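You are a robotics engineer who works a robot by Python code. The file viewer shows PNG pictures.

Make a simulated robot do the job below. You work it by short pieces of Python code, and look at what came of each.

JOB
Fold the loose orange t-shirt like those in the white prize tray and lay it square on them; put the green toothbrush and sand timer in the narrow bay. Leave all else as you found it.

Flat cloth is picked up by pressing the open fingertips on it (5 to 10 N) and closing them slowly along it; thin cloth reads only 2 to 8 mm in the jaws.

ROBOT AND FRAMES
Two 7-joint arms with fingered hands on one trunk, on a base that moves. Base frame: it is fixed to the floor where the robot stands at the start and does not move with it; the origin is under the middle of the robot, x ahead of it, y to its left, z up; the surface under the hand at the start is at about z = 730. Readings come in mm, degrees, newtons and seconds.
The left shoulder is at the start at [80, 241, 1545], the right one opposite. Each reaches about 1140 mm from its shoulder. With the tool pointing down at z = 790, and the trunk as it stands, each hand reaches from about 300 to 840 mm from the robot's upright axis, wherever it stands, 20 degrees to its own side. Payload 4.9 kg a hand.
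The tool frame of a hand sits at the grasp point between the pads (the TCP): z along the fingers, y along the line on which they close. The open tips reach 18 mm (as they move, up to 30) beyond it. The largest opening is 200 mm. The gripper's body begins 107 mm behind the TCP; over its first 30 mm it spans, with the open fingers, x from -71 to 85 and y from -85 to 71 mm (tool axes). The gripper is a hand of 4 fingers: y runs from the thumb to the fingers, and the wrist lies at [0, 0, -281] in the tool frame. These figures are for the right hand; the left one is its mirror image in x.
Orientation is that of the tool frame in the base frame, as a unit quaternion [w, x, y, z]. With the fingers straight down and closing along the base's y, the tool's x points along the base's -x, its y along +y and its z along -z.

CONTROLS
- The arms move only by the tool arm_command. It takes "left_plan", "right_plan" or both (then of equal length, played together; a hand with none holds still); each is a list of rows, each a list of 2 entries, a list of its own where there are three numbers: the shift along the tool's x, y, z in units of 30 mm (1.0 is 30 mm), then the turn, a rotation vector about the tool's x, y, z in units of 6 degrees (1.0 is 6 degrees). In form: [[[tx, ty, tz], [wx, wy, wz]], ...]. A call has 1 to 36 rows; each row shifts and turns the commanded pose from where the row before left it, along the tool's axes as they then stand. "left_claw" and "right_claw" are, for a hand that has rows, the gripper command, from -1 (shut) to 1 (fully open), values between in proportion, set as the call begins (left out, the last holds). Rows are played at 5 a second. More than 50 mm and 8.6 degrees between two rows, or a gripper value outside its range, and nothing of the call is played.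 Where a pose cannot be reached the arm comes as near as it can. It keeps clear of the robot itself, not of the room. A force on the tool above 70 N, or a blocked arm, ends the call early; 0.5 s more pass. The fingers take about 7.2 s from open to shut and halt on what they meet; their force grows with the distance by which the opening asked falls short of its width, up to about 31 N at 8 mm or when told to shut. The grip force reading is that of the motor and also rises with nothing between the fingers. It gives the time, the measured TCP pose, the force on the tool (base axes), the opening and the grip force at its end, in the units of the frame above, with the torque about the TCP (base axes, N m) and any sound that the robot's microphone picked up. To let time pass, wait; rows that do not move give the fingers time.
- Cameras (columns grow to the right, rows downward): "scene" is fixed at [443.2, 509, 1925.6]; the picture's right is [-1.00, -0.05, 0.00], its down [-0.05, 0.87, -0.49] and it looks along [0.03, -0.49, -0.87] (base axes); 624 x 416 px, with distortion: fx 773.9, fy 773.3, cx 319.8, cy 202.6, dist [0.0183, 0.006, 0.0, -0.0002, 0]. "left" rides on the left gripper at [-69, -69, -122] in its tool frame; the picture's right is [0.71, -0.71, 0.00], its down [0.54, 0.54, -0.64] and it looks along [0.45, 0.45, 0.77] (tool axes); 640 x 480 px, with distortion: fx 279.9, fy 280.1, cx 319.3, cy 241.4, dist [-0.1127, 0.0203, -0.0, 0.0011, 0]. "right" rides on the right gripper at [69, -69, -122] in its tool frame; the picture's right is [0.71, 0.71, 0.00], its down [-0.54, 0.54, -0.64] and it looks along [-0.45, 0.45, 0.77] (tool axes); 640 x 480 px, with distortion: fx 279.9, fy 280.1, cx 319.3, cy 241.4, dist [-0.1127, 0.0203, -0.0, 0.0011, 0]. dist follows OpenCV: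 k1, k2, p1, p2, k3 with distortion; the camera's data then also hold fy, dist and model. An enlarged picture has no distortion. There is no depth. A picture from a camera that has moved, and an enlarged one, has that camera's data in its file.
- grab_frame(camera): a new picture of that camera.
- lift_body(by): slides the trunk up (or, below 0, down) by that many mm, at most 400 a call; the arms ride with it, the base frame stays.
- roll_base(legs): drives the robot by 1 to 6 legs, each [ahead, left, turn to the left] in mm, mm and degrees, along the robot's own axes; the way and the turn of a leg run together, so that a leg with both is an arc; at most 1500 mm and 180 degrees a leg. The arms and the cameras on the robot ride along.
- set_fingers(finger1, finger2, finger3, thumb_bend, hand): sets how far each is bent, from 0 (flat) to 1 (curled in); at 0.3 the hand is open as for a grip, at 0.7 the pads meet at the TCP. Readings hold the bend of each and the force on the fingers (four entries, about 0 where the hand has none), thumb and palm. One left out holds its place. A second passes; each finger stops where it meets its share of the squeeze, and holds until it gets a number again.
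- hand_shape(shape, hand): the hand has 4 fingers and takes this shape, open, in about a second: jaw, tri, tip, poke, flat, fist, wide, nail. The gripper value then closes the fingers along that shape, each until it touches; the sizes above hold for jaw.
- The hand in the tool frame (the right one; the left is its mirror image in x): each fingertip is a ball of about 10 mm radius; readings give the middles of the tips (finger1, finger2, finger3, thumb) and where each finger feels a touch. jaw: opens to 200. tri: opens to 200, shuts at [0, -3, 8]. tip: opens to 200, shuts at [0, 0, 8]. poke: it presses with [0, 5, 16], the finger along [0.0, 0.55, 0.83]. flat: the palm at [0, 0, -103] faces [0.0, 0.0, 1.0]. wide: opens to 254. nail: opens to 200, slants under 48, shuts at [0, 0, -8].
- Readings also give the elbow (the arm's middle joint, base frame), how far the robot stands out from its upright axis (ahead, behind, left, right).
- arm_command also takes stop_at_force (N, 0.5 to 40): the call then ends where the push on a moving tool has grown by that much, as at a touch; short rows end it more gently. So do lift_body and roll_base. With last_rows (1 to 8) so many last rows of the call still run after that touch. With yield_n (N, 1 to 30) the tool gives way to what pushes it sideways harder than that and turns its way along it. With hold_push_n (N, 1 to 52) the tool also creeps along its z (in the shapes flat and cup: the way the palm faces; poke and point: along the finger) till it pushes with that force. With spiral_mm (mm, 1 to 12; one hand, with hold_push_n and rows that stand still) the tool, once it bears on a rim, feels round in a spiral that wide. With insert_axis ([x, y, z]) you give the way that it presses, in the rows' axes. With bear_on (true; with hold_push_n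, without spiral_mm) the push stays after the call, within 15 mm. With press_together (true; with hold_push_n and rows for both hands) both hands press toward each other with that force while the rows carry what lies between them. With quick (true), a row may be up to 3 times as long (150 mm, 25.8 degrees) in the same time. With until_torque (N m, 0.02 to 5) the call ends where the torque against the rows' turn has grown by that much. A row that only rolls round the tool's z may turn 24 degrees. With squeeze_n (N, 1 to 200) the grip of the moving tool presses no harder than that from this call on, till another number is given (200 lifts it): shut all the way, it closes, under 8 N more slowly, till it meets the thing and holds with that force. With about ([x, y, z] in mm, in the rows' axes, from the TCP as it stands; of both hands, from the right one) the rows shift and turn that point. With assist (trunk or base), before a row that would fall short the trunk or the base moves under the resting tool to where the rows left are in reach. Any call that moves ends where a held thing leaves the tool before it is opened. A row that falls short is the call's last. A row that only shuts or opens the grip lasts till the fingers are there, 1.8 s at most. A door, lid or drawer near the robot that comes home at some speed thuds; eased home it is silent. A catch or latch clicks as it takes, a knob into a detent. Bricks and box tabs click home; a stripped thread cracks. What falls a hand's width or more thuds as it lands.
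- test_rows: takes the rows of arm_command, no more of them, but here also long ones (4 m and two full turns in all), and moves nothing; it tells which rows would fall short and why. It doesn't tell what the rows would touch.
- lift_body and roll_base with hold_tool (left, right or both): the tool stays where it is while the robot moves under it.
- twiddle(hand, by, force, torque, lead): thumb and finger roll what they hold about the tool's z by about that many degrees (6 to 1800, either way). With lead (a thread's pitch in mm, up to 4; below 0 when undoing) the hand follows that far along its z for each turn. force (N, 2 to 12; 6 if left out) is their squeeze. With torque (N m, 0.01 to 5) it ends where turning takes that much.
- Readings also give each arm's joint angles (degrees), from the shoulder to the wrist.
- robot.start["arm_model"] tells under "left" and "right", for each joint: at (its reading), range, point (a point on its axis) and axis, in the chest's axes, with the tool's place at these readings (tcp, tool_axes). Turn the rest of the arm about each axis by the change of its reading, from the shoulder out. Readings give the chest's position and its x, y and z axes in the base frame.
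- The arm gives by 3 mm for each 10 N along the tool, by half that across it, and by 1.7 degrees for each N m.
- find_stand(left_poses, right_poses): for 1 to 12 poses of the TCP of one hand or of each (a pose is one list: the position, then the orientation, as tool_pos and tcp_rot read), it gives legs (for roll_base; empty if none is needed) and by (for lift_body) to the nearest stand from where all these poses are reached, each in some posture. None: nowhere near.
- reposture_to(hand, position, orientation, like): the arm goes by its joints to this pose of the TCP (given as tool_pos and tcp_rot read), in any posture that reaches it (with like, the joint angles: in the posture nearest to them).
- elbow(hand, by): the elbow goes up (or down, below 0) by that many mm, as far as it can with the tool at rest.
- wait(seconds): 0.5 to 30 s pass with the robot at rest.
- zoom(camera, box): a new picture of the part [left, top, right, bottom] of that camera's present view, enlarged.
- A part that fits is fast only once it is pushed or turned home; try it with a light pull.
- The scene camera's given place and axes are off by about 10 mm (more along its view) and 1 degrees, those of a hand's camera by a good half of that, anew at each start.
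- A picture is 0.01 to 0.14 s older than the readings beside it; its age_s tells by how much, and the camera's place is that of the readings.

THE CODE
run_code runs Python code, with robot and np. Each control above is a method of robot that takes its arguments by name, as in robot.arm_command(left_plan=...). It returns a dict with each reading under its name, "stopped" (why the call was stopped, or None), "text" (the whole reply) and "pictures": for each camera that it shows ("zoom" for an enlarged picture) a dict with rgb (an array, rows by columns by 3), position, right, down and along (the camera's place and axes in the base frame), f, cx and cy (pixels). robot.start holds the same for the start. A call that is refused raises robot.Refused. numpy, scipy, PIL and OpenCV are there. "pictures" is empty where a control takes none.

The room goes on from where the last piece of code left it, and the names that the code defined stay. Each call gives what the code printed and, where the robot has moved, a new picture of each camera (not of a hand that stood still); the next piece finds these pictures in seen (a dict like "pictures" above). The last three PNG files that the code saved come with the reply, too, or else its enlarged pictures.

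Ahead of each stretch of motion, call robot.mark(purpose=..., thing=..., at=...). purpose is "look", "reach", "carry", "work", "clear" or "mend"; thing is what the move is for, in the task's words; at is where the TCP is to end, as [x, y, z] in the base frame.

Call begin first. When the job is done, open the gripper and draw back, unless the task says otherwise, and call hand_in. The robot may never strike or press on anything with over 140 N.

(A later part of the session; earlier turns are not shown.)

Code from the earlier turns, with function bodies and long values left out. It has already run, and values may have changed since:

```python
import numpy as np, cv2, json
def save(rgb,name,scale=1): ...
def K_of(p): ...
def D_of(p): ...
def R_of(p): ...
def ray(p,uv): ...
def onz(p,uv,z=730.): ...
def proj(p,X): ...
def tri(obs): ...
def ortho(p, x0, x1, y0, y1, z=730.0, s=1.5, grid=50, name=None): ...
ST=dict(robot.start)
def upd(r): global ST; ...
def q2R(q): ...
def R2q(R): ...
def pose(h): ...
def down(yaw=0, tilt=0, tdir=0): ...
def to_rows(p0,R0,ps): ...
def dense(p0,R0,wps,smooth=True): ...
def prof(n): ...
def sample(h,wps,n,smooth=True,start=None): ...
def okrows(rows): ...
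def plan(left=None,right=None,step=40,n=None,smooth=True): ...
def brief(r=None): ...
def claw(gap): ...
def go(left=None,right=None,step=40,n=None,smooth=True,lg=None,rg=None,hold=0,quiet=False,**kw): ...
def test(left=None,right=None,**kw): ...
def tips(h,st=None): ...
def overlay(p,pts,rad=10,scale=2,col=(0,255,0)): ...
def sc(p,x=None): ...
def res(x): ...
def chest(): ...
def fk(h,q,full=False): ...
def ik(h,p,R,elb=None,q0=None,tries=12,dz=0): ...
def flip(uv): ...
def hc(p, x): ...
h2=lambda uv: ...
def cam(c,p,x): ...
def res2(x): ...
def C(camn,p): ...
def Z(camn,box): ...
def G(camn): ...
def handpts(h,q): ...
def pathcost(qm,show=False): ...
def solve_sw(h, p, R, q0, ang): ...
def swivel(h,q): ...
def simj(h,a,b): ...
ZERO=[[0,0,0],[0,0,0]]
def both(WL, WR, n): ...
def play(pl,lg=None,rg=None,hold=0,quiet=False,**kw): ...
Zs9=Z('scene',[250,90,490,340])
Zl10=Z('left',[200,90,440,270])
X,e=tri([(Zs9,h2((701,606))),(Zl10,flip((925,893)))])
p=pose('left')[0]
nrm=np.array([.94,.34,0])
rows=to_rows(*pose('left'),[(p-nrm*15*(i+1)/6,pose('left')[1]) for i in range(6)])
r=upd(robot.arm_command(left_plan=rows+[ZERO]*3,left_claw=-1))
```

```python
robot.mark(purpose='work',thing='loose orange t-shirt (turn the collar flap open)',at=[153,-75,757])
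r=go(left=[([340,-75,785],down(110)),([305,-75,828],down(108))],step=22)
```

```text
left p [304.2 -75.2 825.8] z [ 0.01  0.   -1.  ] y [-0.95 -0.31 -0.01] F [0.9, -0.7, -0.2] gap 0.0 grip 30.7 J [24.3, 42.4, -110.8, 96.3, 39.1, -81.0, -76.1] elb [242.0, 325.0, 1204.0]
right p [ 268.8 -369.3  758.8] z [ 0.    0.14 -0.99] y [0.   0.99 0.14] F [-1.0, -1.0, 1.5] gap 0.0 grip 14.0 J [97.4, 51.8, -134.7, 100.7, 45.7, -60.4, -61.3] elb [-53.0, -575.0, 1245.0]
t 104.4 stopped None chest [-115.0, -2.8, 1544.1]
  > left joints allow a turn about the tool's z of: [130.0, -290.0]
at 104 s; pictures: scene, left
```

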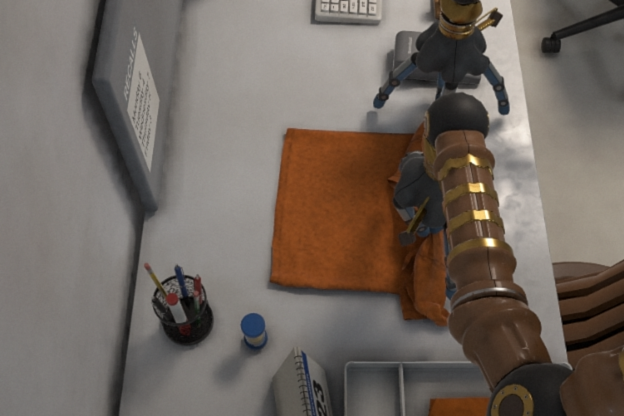

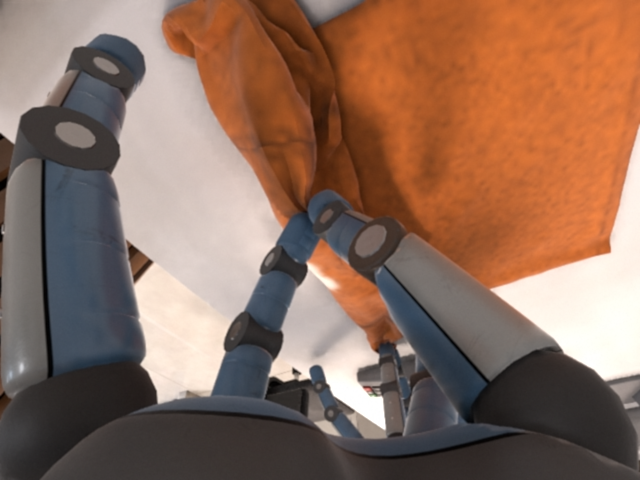

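```python
W=[([250,-75,842],down(108,4,18)),([190,-75,808],down(108,10,18)),([152,-75,762],down(108,15,18))]
t=test(left=W)
r=go(left=W,step=20)
save(Z('scene',[370,90,560,340])['rgb'],'a.png',2)
```

```text
7 rows: every row is in reach
left fingertips at the last pose, as now bent (base frame): [[118.0, 35.0, 756.0], [145.0, -78.0, 749.0], [189.0, -184.0, 757.0], [160.0, -73.0, 753.0]]
left p [151.7 -75.4 762.8] z [ 0.24  0.08 -0.97] y [-0.92 -0.3  -0.25] F [0.7, 0.5, 0.7] gap 0.0 grip 31.3 J [20.2, 33.5, -128.3, 99.0, 14.5, -86.5, -52.9] elb [184.0, 288.0, 1157.0]
right p [ 268.7 -369.1  758.9] z [ 0.    0.14 -0.99] y [0.   0.99 0.14] F [-1.0, -1.0, 1.5] gap 0.0 grip 14.1 J [97.3, 51.7, -134.6, 100.6, 45.7, -60.5, -61.3] elb [-52.0, -575.0, 1244.0]
t 107.4 stopped None chest [-115.9, -3.0, 1544.2]
  > left joints allow a turn about the tool's z of: [160.0, -250.0]
at 108 s; pictures: scene, left, a.png
```

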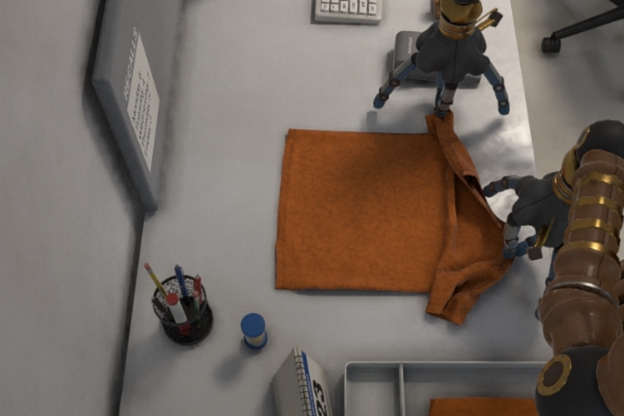

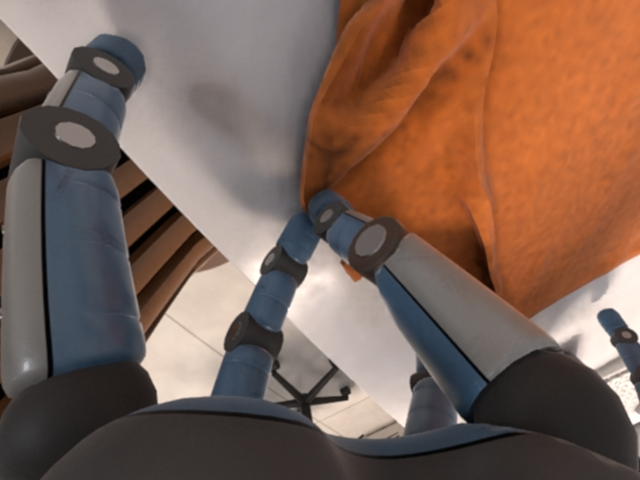

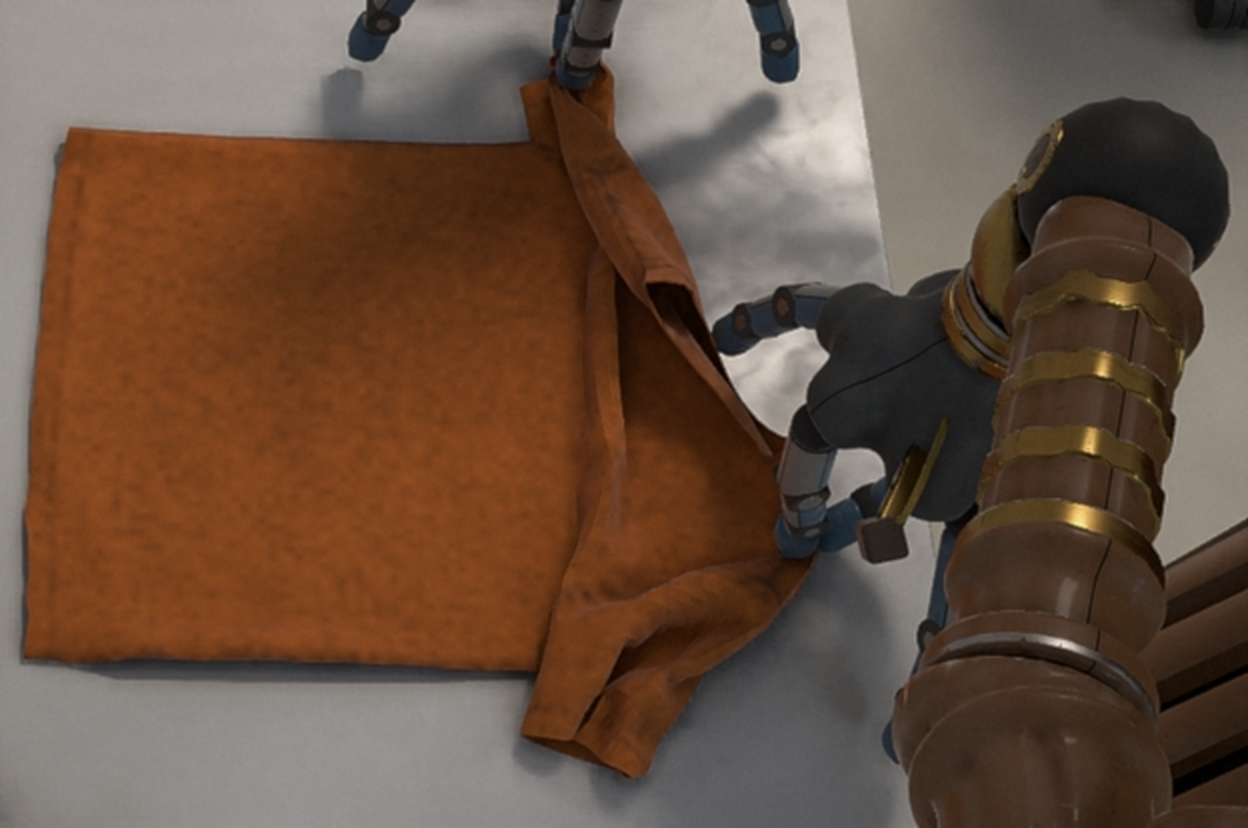

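```python
robot.mark(purpose='clear',thing='loose orange t-shirt (left shoulder)',at=[260,120,900])
r=go(left=[([150,-75,761],down(108,15,18))],n=1,hold=5,lg=34,quiet=True)
r=go(left=[([135,-70,815],down(112,15,18)),([200,30,880],down(135,10,-20)),([300,130,920],down(150,15,-80))],step=38)
Zs11=Z('scene',[260,90,540,340]);save(Zs11['rgb'],'a.png',2)
ortho(Zs11,90,600,-420,110,z=736,s=2.2,name='b.png')
```

```text
left p [299.8 130.  919.5] z [ 0.05 -0.26 -0.97] y [-0.51 -0.84  0.2 ] F [-1.2, 0.5, 1.3] gap 35.2 grip 0.0 J [65.7, 61.8, -130.5, 123.5, 45.1, -62.4, -46.9] elb [146.0, 576.0, 1310.0]
right p [ 268.7 -368.7  759.1] z [ 0.    0.14 -0.99] y [0.   0.99 0.14] F [-0.2, -1.4, 0.9] gap 0.0 grip 13.5 J [97.3, 51.7, -134.7, 100.5, 45.8, -60.3, -61.5] elb [-53.0, -575.0, 1245.0]
t 112.9 stopped None chest [-115.5, -0.7, 1544.9]
  > left joints allow a turn about the tool's z of: [160.0, -250.0]
at 113 s; pictures: scene, left, a.png, b.png
```

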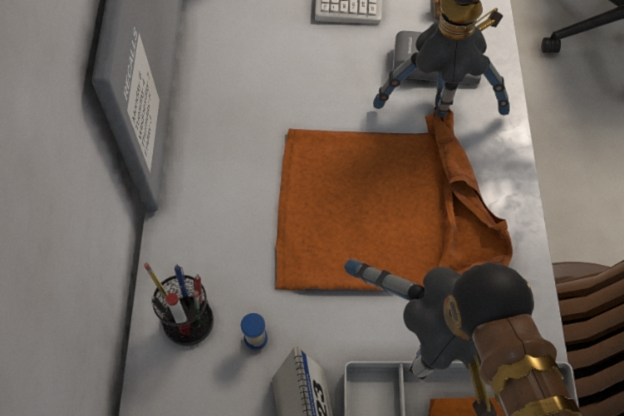

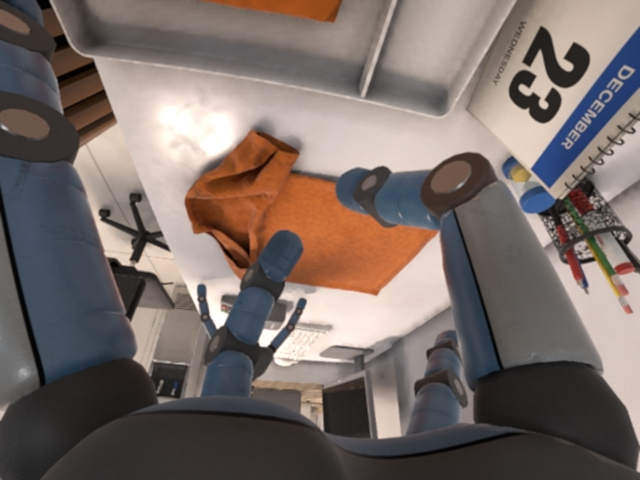

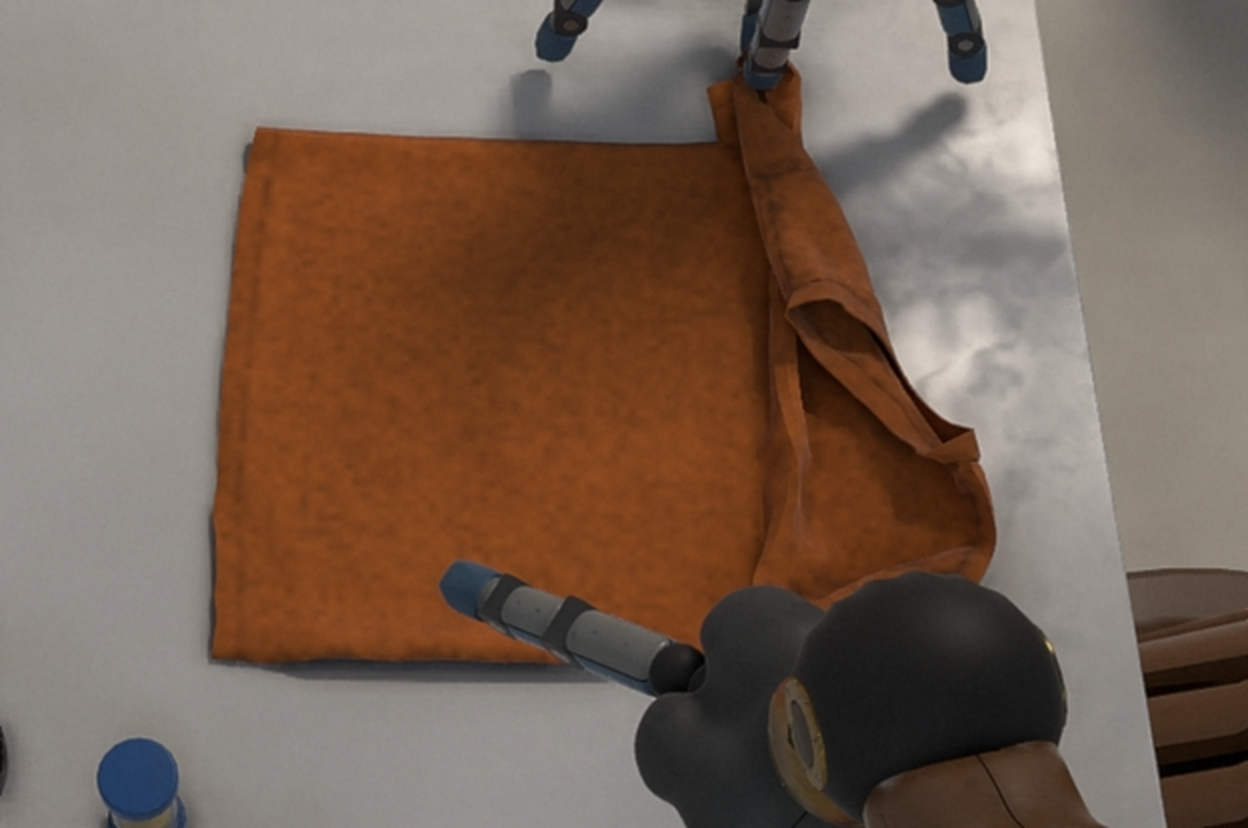

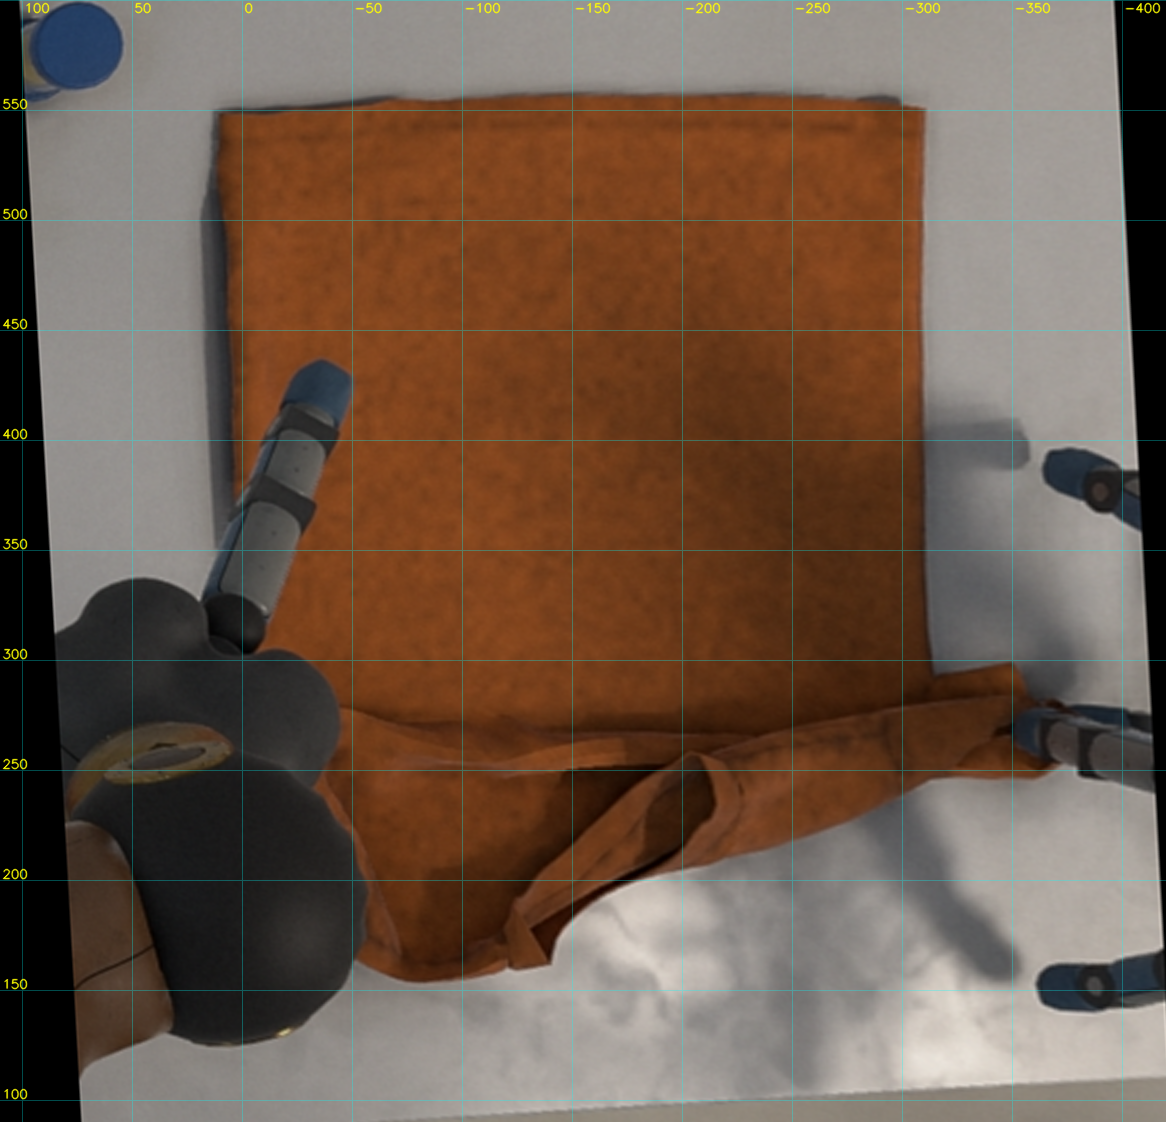

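```python
Zl11=Z('left',[170,120,330,300]);save(Zl11['rgb'][::-1,::-1],'a.png',2)
Zr11=Z('right',[290,200,490,400]);save(Zr11['rgb'][::-1,::-1],'b.png',2)
Zs11b=Z('scene',[400,105,540,270]);save(Zs11b['rgb'],'c.png',2)
```

```text
at 113 s; pictures: a.png, b.png, c.png
```

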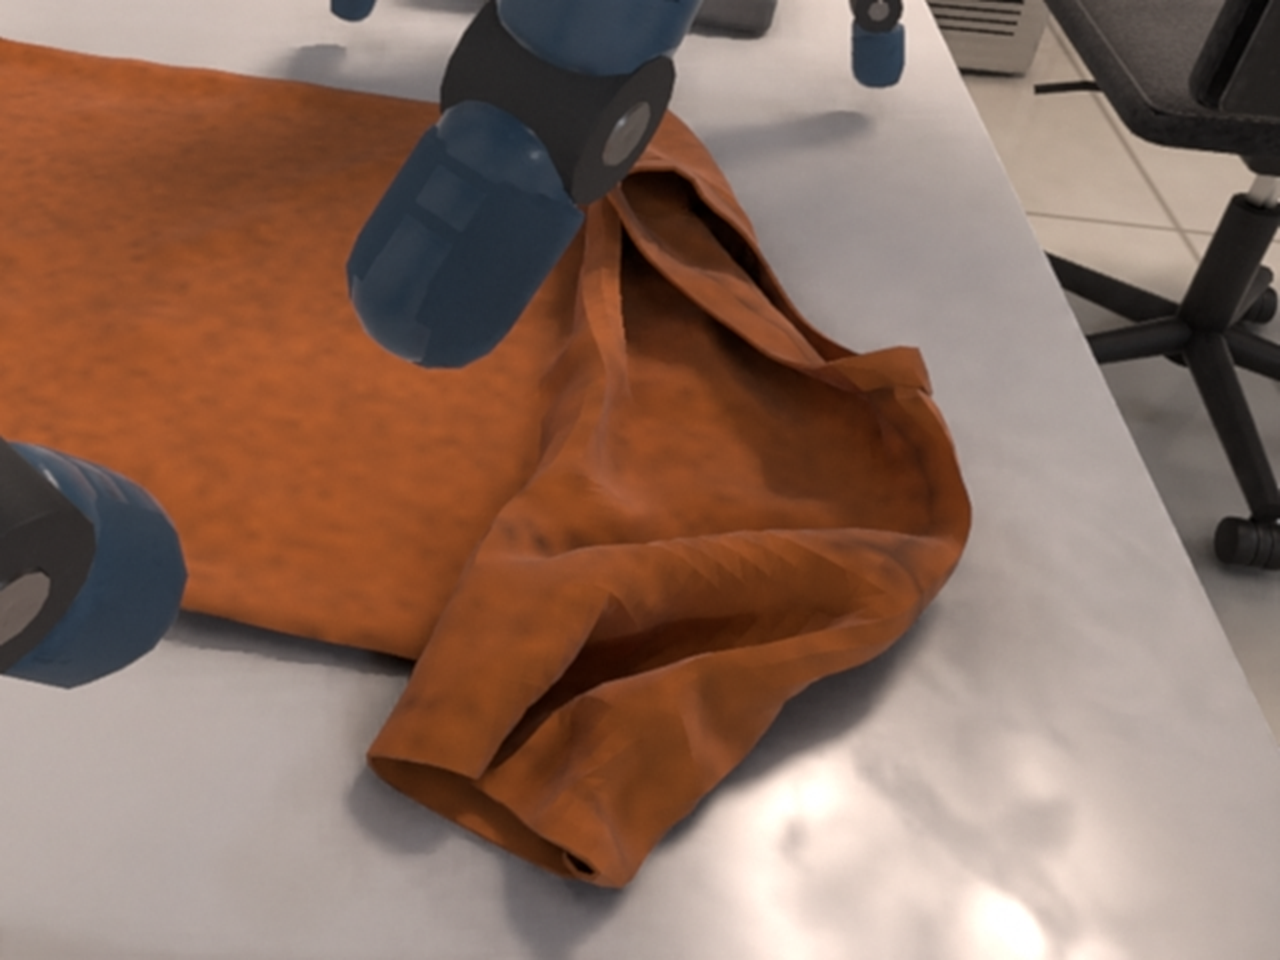

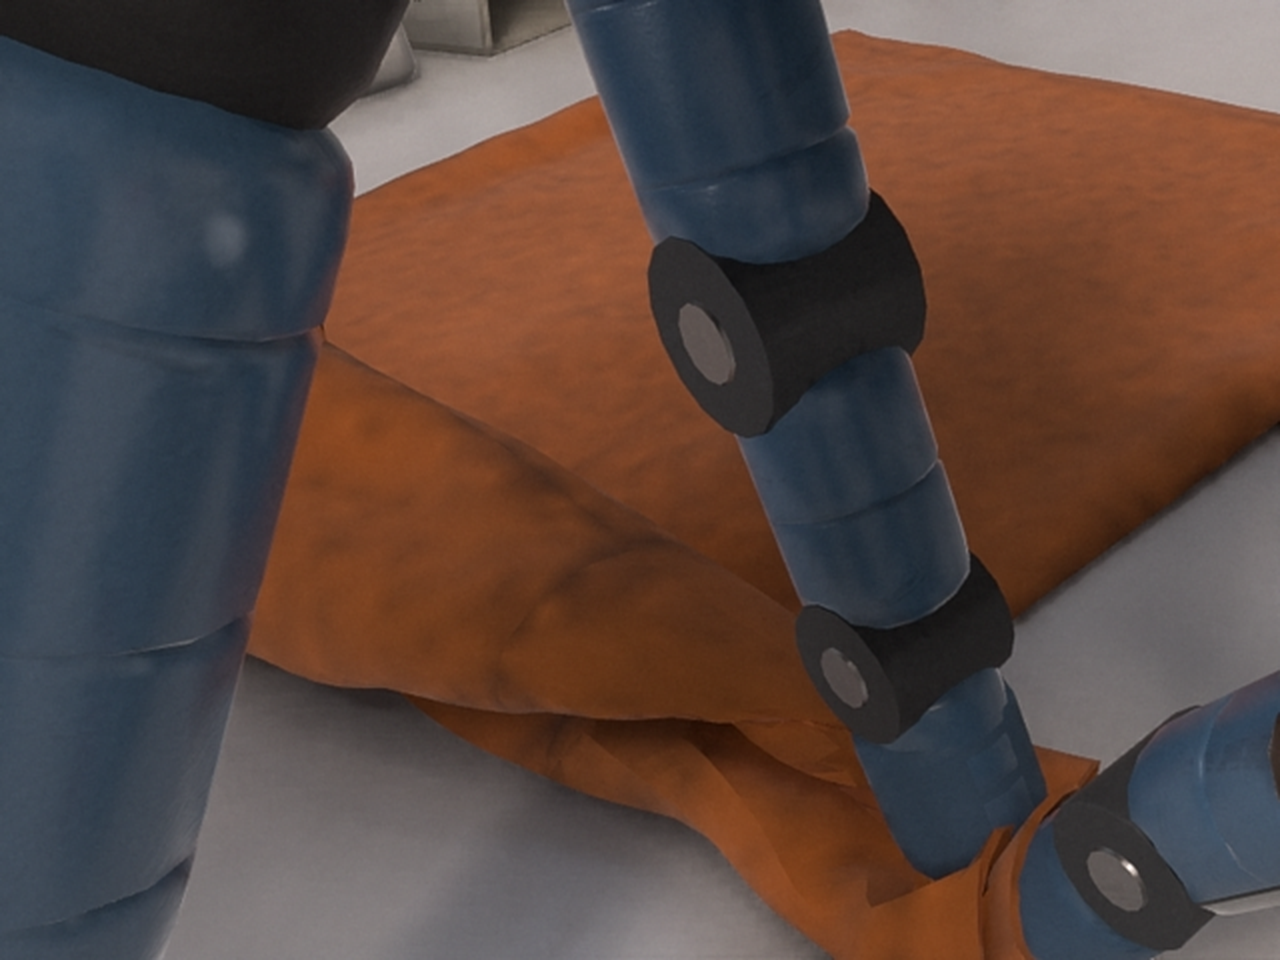

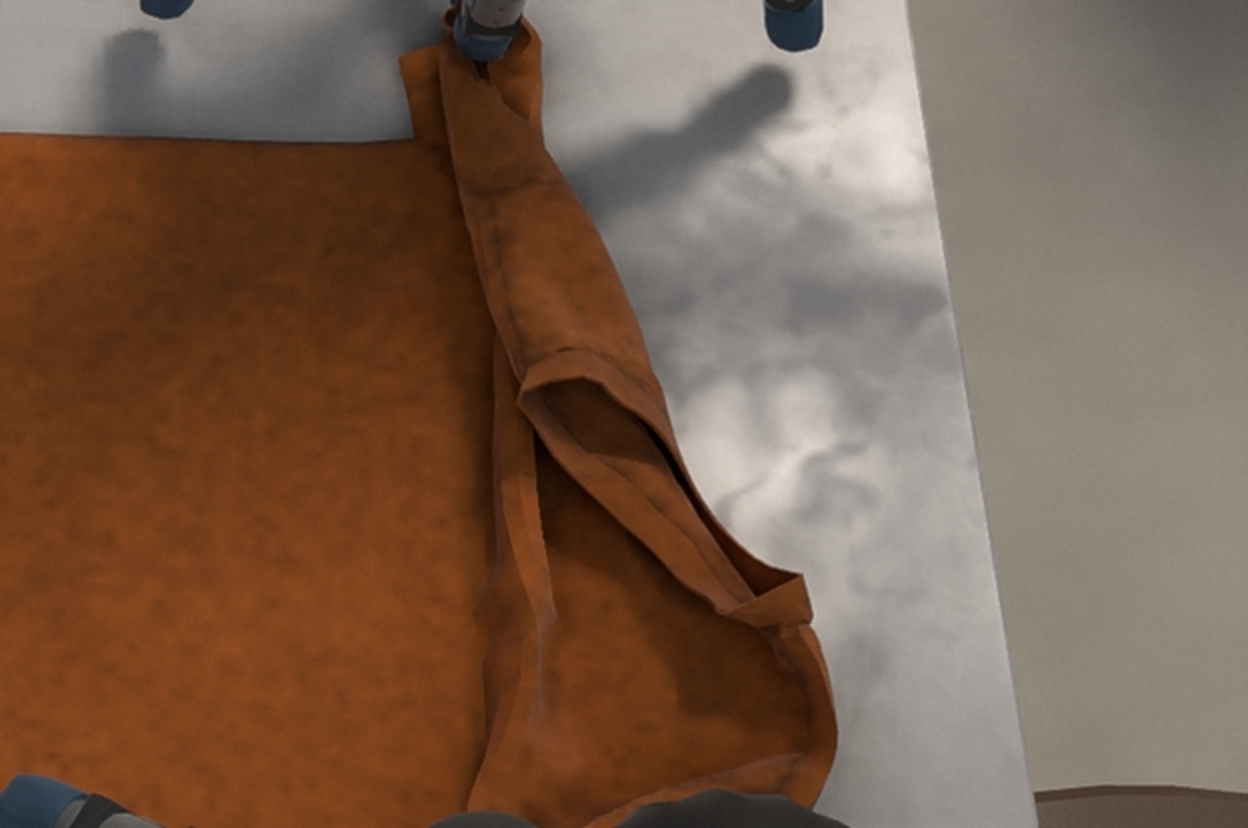

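```python
for n,o in [('neckR',[(Zs11b,h2((517,400))),(Zl11,flip((607,192)))]),('shR',[(Zs11b,h2((487,193))),(Zr11,flip((640,538)))]),('neckL',[(Zs11b,h2((803,574))),(Zl11,flip((918,348)))]),('underR',[(Zs11b,h2((398,57))),(Zr11,flip((1098,762)))]),('seamL',[(Zs11b,h2((803,755))),(Zl11,flip((930,535)))])]:
    X,e=tri(o);print(n,X.round(),np.round(e,1))
for uv in[(517,400),(497,320),(478,255),(462,190)]:
    print([onz(Zs11b,h2(uv),z)[0].round() for z in(750,760,770)])
for uv in[(325,342),(480,422),(640,520),(800,615)]:
    print('r',[onz(Zr11,flip(uv),z)[0].round() for z in(750,760,770)])
ortho(Zl11,100,330,-180,110,z=740,s=3.5,name='a.png')
```

```text
neckR [ 261. -186.  769.] [1.4 1.4]
shR [ 271. -279.  756.] [0.7 0.7]
neckL [ 168. -124.  767.] [0.8 0.8]
underR [ 299. -355.  731.] [0.4 0.4]
seamL [166. -66. 747.] [1.5 1.5]
[array([ 260., -197.,  750.]), array([ 262., -191.,  760.]), array([ 263., -185.,  770.])]
[array([ 266., -229.,  750.]), array([ 268., -223.,  760.]), array([ 269., -217.,  770.])]
[array([ 273., -256.,  750.]), array([ 274., -250.,  760.]), array([ 275., -243.,  770.])]
[array([ 278., -283.,  750.]), array([ 279., -277.,  760.]), array([ 281., -270.,  770.])]
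r [array([ 275., -133.,  750.]), array([ 269., -160.,  760.]), array([ 262., -187.,  770.])]
r [array([ 279., -203.,  750.]), array([ 272., -224.,  760.]), array([ 265., -246.,  770.])]
r [array([ 279., -264.,  750.]), array([ 272., -280.,  760.]), array([ 265., -296.,  770.])]
r [array([ 280., -310.,  750.]), array([ 272., -322.,  760.]), array([ 265., -334.,  770.])]
at 113 s; pictures: a.png
```

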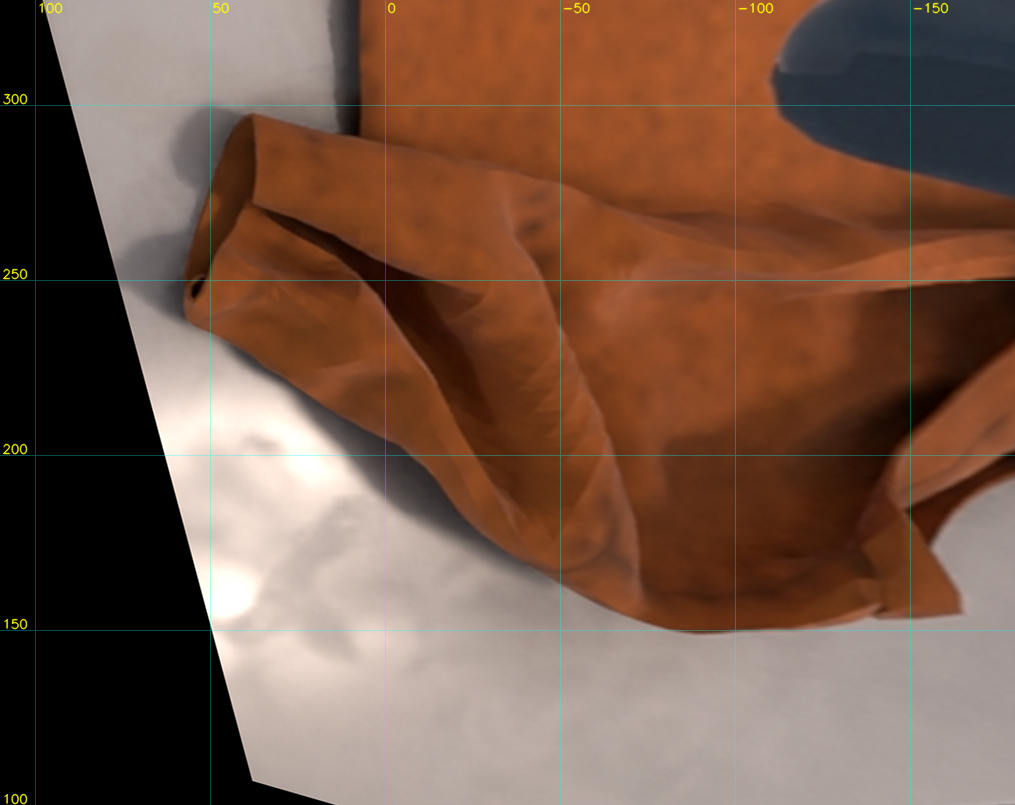

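```python
Rp=down(96,35,186)
W=[([272,-365,815],down(10,8,90)),([300,-290,840],down(60,20,170)),([293,-220,810],Rp)]
test(right=W+[([263,-222,768],Rp),([215,-225,815],down(96,10,186)),([148,-230,762],down(80,15,-10))])
robot.mark(purpose='clear',thing='loose orange t-shirt (right sleeve)',at=[272,-365,815])
r=go(right=[([266,-374,757],down(0,8,90))],n=1,hold=5,rg=30,quiet=True)
robot.mark(purpose='reach',thing='loose orange t-shirt (right shoulder)',at=[293,-220,810])
r=go(right=W,step=36)
Zr12=Z('right',[200,100,440,280]);save(Zr12['rgb'][::-1,::-1],'a.png',2)
Zl12=Z('left',[170,150,330,300]);save(Zl12['rgb'][::-1,::-1],'b.png',2)
Zs12=Z('scene',[400,105,540,270]);save(Zs12['rgb'],'c.png',2)
```

```text
26 rows: right hand would fall short: row 23, 24, 25, 26 (row 23: joint 3 at its end (1 is at the shoulder); short by 13.0 mm and 5.0 degrees; another posture of the arm reaches the last pose; with assist the robot looks for a place from which the rows are in reach)
right fingertips at the last pose, as now bent (base frame): [[130.0, -345.0, 754.0], [145.0, -232.0, 748.0], [170.0, -118.0, 754.0], [162.0, -234.0, 753.0]]
left p [299.8 130.5 919.6] z [ 0.05 -0.26 -0.97] y [-0.51 -0.84  0.2 ] F [-1.0, 0.8, 1.0] gap 35.2 grip 0.0 J [65.8, 61.9, -130.6, 123.8, 44.9, -62.5, -46.8] elb [146.0, 576.0, 1310.0]
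right p [ 291.8 -219.8  810.1] z [-0.57 -0.07 -0.82] y [-0.81 -0.09  0.58] F [-0.2, -1.8, 0.9] gap 30.7 grip 0.2 J [44.6, 56.9, -123.6, 82.5, 82.4, -82.2, -137.3] elb [243.0, -471.0, 1281.0]
t 119.4 stopped None chest [-113.8, 0.2, 1544.3]
  > right joints allow a turn about the tool's z of: [330.0, -30.0]
at 119 s; pictures: scene, right, a.png, b.png, c.png
```

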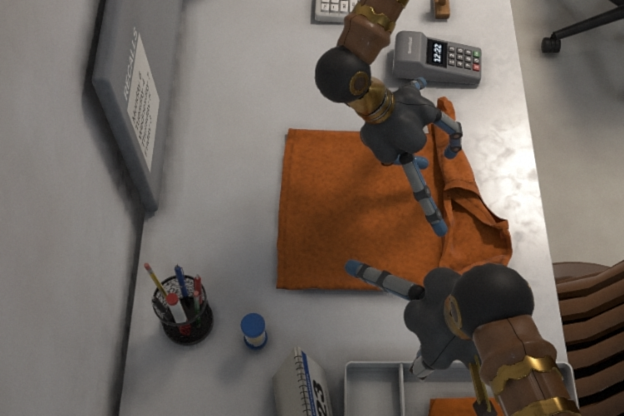

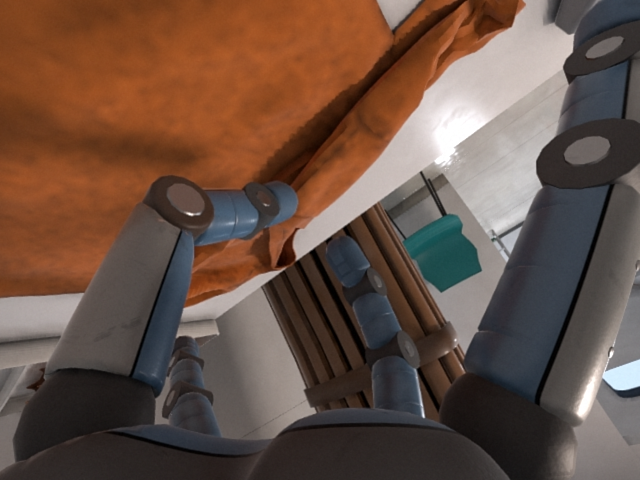

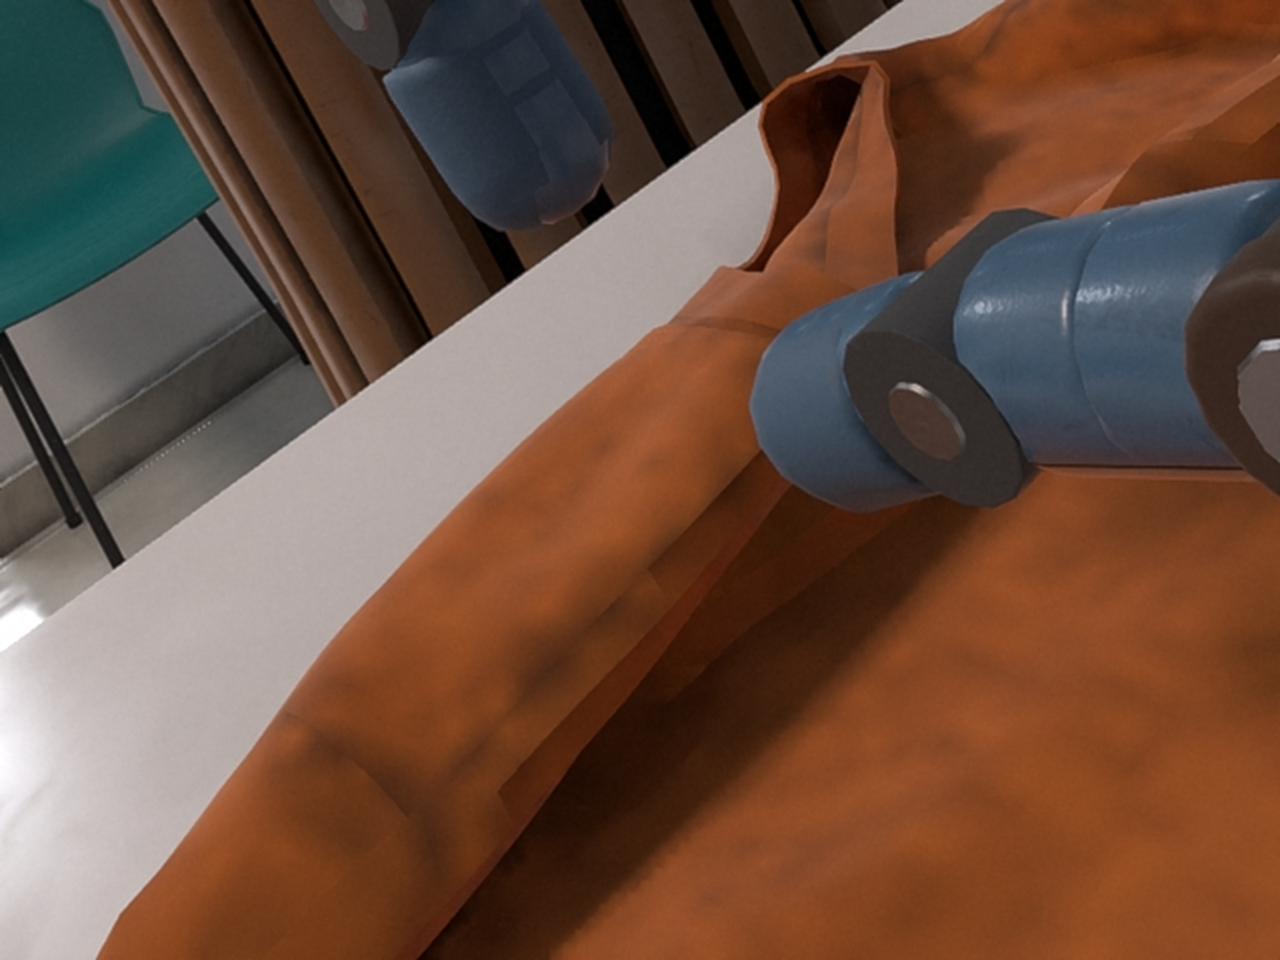

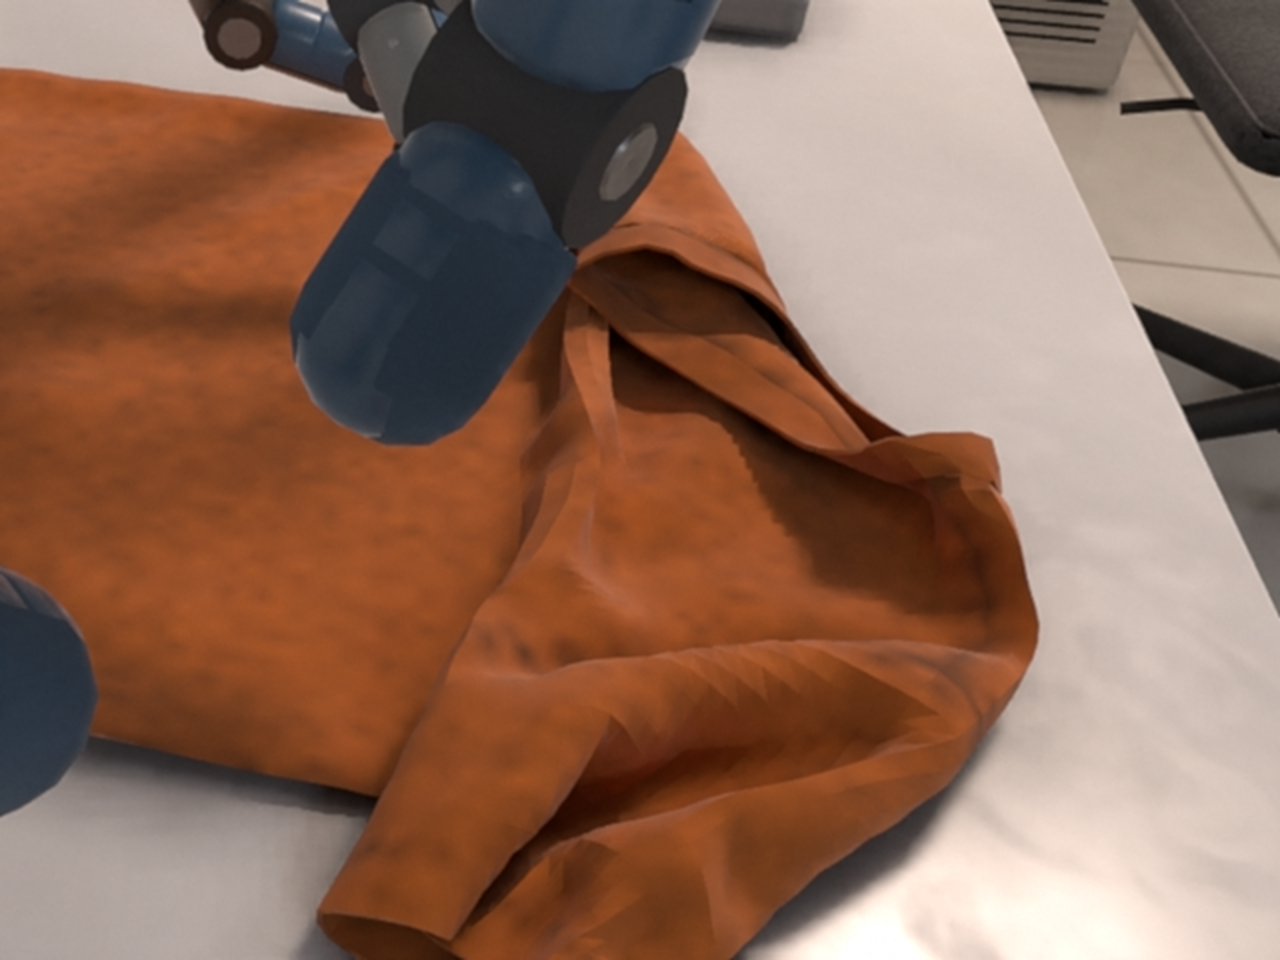

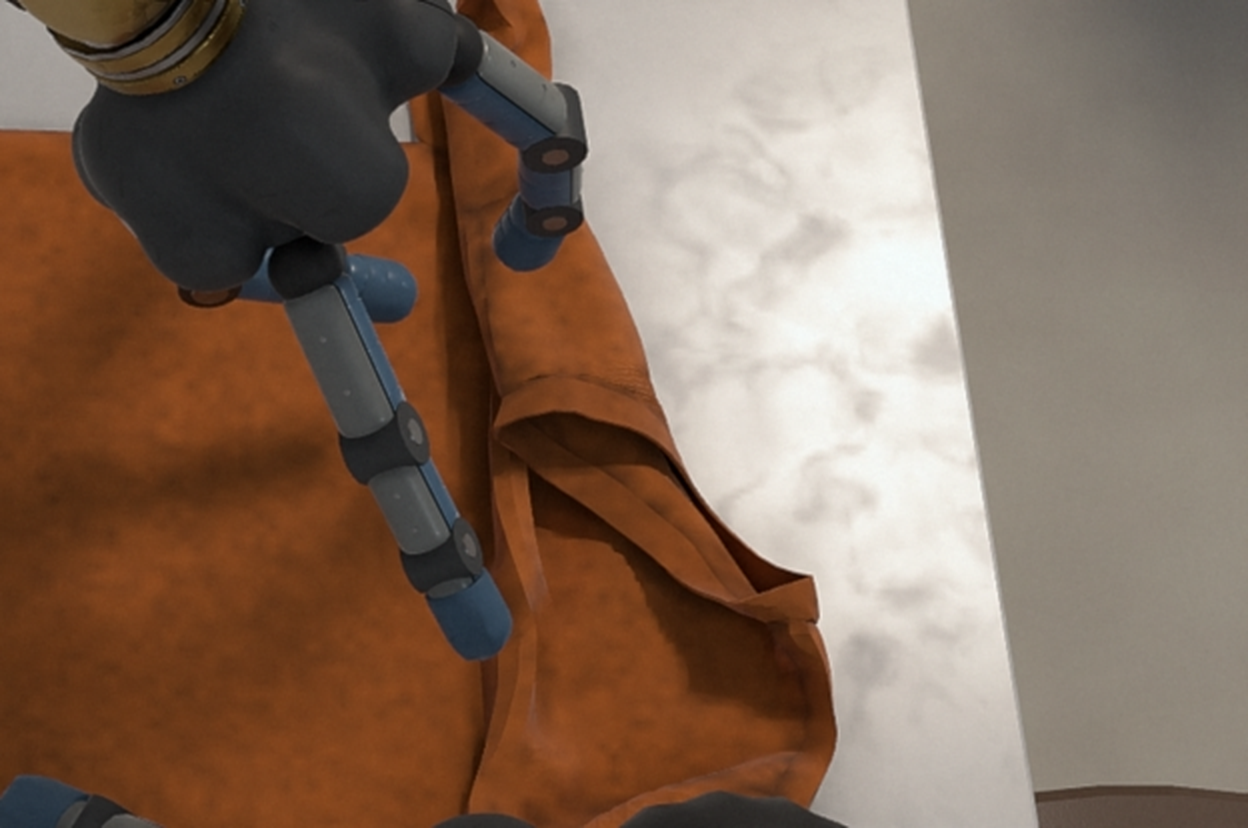

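```python
print('wall',onz(Zr12,[flip((60,545)),flip((290,385)),flip((75,522))],0).round())
def curve_tri(pa,A,pb,B):
    # points A in picture a, matched to the polyline B in picture b
    B=np.array(B,float);out=[]
    for uv in A:
        best=None
        for z in np.arange(728,810,.5):
            X=onz(pa,uv,z)[0];u=proj(pb,X)[0];d=1e9
            for i in range(len(B)-1):
                t=np.clip((u-B[i])@(B[i+1]-B[i])/np.sum((B[i+1]-B[i])**2),0,1);d=min(d,np.linalg.norm(u-B[i]-t*(B[i+1]-B[i])))
            if best is None or d<best[0]: best=(d,X)
        out.append(best[1]);print(best[1].round(1),round(best[0],1))
    return np.array(out)
E=curve_tri(Zs12,[h2(u) for u in[(493,385),(480,320),(470,270),(459,220)]],Zr12,[flip(u) for u in[(900,340),(790,487),(665,650),(560,780),(420,955)]])
print('top');E2=curve_tri(Zs12,[h2(u) for u in[(500,397),(490,300),(484,212)]],Zr12,[flip(u) for u in[(830,330),(755,455),(640,565),(450,780)]])
X,e=tri([(Zs12,h2((530,380))),(Zr12,flip((760,330)))]);print(X,e)
```

```text
wall [[-1827.  -446.    -0.]
 [-1845.   -27.     0.]
 [-1874.  -413.     0.]]
[ 269.9 -195.8  761. ] 0.1
[ 273.1 -225.7  755. ] 0.3
[ 275.8 -248.6  751.5] 0.4
[ 279.  -271.5  748.5] 0.3
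top
[ 268.2 -188.7  765. ] 24.8
[ 270.6 -229.2  763. ] 0.1
[ 271.  -270.8  755.5] 1.0
[ 256.24026977 -196.82956468  768.42683804] [2.991095334874221, 2.991095334874194]
at 119 s; pictures: none, as the robot has not moved
```

```python
robot.mark(purpose='reach',thing='loose orange t-shirt (right shoulder)',at=[264,-212,766])
r=go(right=[([276,-212,778],Rp),([264,-212,766],Rp)],step=14,quiet=True)
r=upd(robot.arm_command(right_plan=[ZERO]*8,right_claw=-1));brief(r);print(ST['right_finger forces'],ST['right_fingertips'])
save(Z('right',[200,120,440,300])['rgb'][::-1,::-1],'a.png',2)
save(Z('scene',[400,105,540,270])['rgb'],'c.png',2)
for Rf in(down(85,0),down(85,10,90),down(85,15,60),down(85,10,180),down(85,15,90)):
    test(right=[([215,-220,812],down(92,18,186)),([152,-232,760],Rf)])
```

```text
left p [299.9 130.7 919.5] z [ 0.05 -0.26 -0.97] y [-0.51 -0.84  0.2 ] F [-0.5, 0.6, 1.0] gap 35.2 grip 0.0 J [65.8, 61.9, -130.5, 123.8, 44.9, -62.5, -46.8] elb [146.0, 576.0, 1310.0]
right p [ 264.4 -212.2  765.3] z [-0.57 -0.06 -0.82] y [-0.81 -0.09  0.58] F [-0.5, -1.0, -0.7] gap 0.0 grip 30.9 J [44.2, 53.3, -126.3, 78.9, 80.6, -78.5, -138.4] elb [230.0, -457.0, 1257.0]
t 124.3 stopped None chest [-113.8, 0.5, 1544.2]
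  > right joints allow a turn about the tool's z of: [340.0, -30.0]
[0.0, 0.0, 0.0, 0.1, 0.1, 0.1] [[115.6, 0.3, 5.7], [-8.6, -6.2, 4.6], [-115.8, 0.0, 6.2], [-0.1, -15.8, 14.2]]
8 rows: right hand would fall short: row 7, 8 (row 7: joint 3 at its end (1 is at the shoulder); short by 22.0 mm and 4.0 degrees; another posture of the arm reaches the last pose; with assist the robot looks for a place from which the rows are in reach)
right fingertips at the last pose, as now bent (base frame): [[141.0, -347.0, 754.0], [158.0, -223.0, 755.0], [162.0, -116.0, 754.0], [168.0, -233.0, 746.0]]
8 rows: right hand would fall short: row 7, 8 (row 7: joint 3 at its end (1 is at the shoulder); short by 23.0 mm and 5.0 degrees; another posture of the arm reaches the last pose; with assist the robot looks for a place from which the rows are in reach)
right fingertips at the last pose, as now bent (base frame): [[142.0, -345.0, 734.0], [158.0, -223.0, 756.0], [162.0, -117.0, 774.0], [168.0, -231.0, 746.0]]
9 rows: right hand would fall short: row 7, 8, 9 (row 7: joint 3 at its end (1 is at the shoulder); short by 19.0 mm and 6.0 degrees; another posture of the arm reaches the last pose; with assist the robot looks for a place from which the rows are in reach)
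right fingertips at the last pose, as now bent (base frame): [[144.0, -343.0, 727.0], [159.0, -222.0, 758.0], [161.0, -118.0, 781.0], [169.0, -230.0, 748.0]]
7 rows: right hand would fall short: row 7 (row 7: joint 3 at its end (1 is at the shoulder); short by 5.0 mm and 0.0 degrees; another posture of the arm reaches the last pose; with assist the robot looks for a place from which the rows are in reach)
right fingertips at the last pose, as now bent (base frame): [[141.0, -347.0, 756.0], [158.0, -223.0, 754.0], [161.0, -116.0, 752.0], [165.0, -233.0, 743.0]]
9 rows: right hand would fall short: row 7, 8, 9 (row 7: joint 3 at its end (1 is at the shoulder); short by 6.0 mm and 1.0 degrees; another posture of the arm reaches the last pose; with assist the robot looks for a place from which the rows are in reach)
right fingertips at the last pose, as now bent (base frame): [[142.0, -342.0, 725.0], [159.0, -222.0, 757.0], [162.0, -118.0, 784.0], [168.0, -229.0, 746.0]]
at 126 s; pictures: scene, right, a.png, c.png
```

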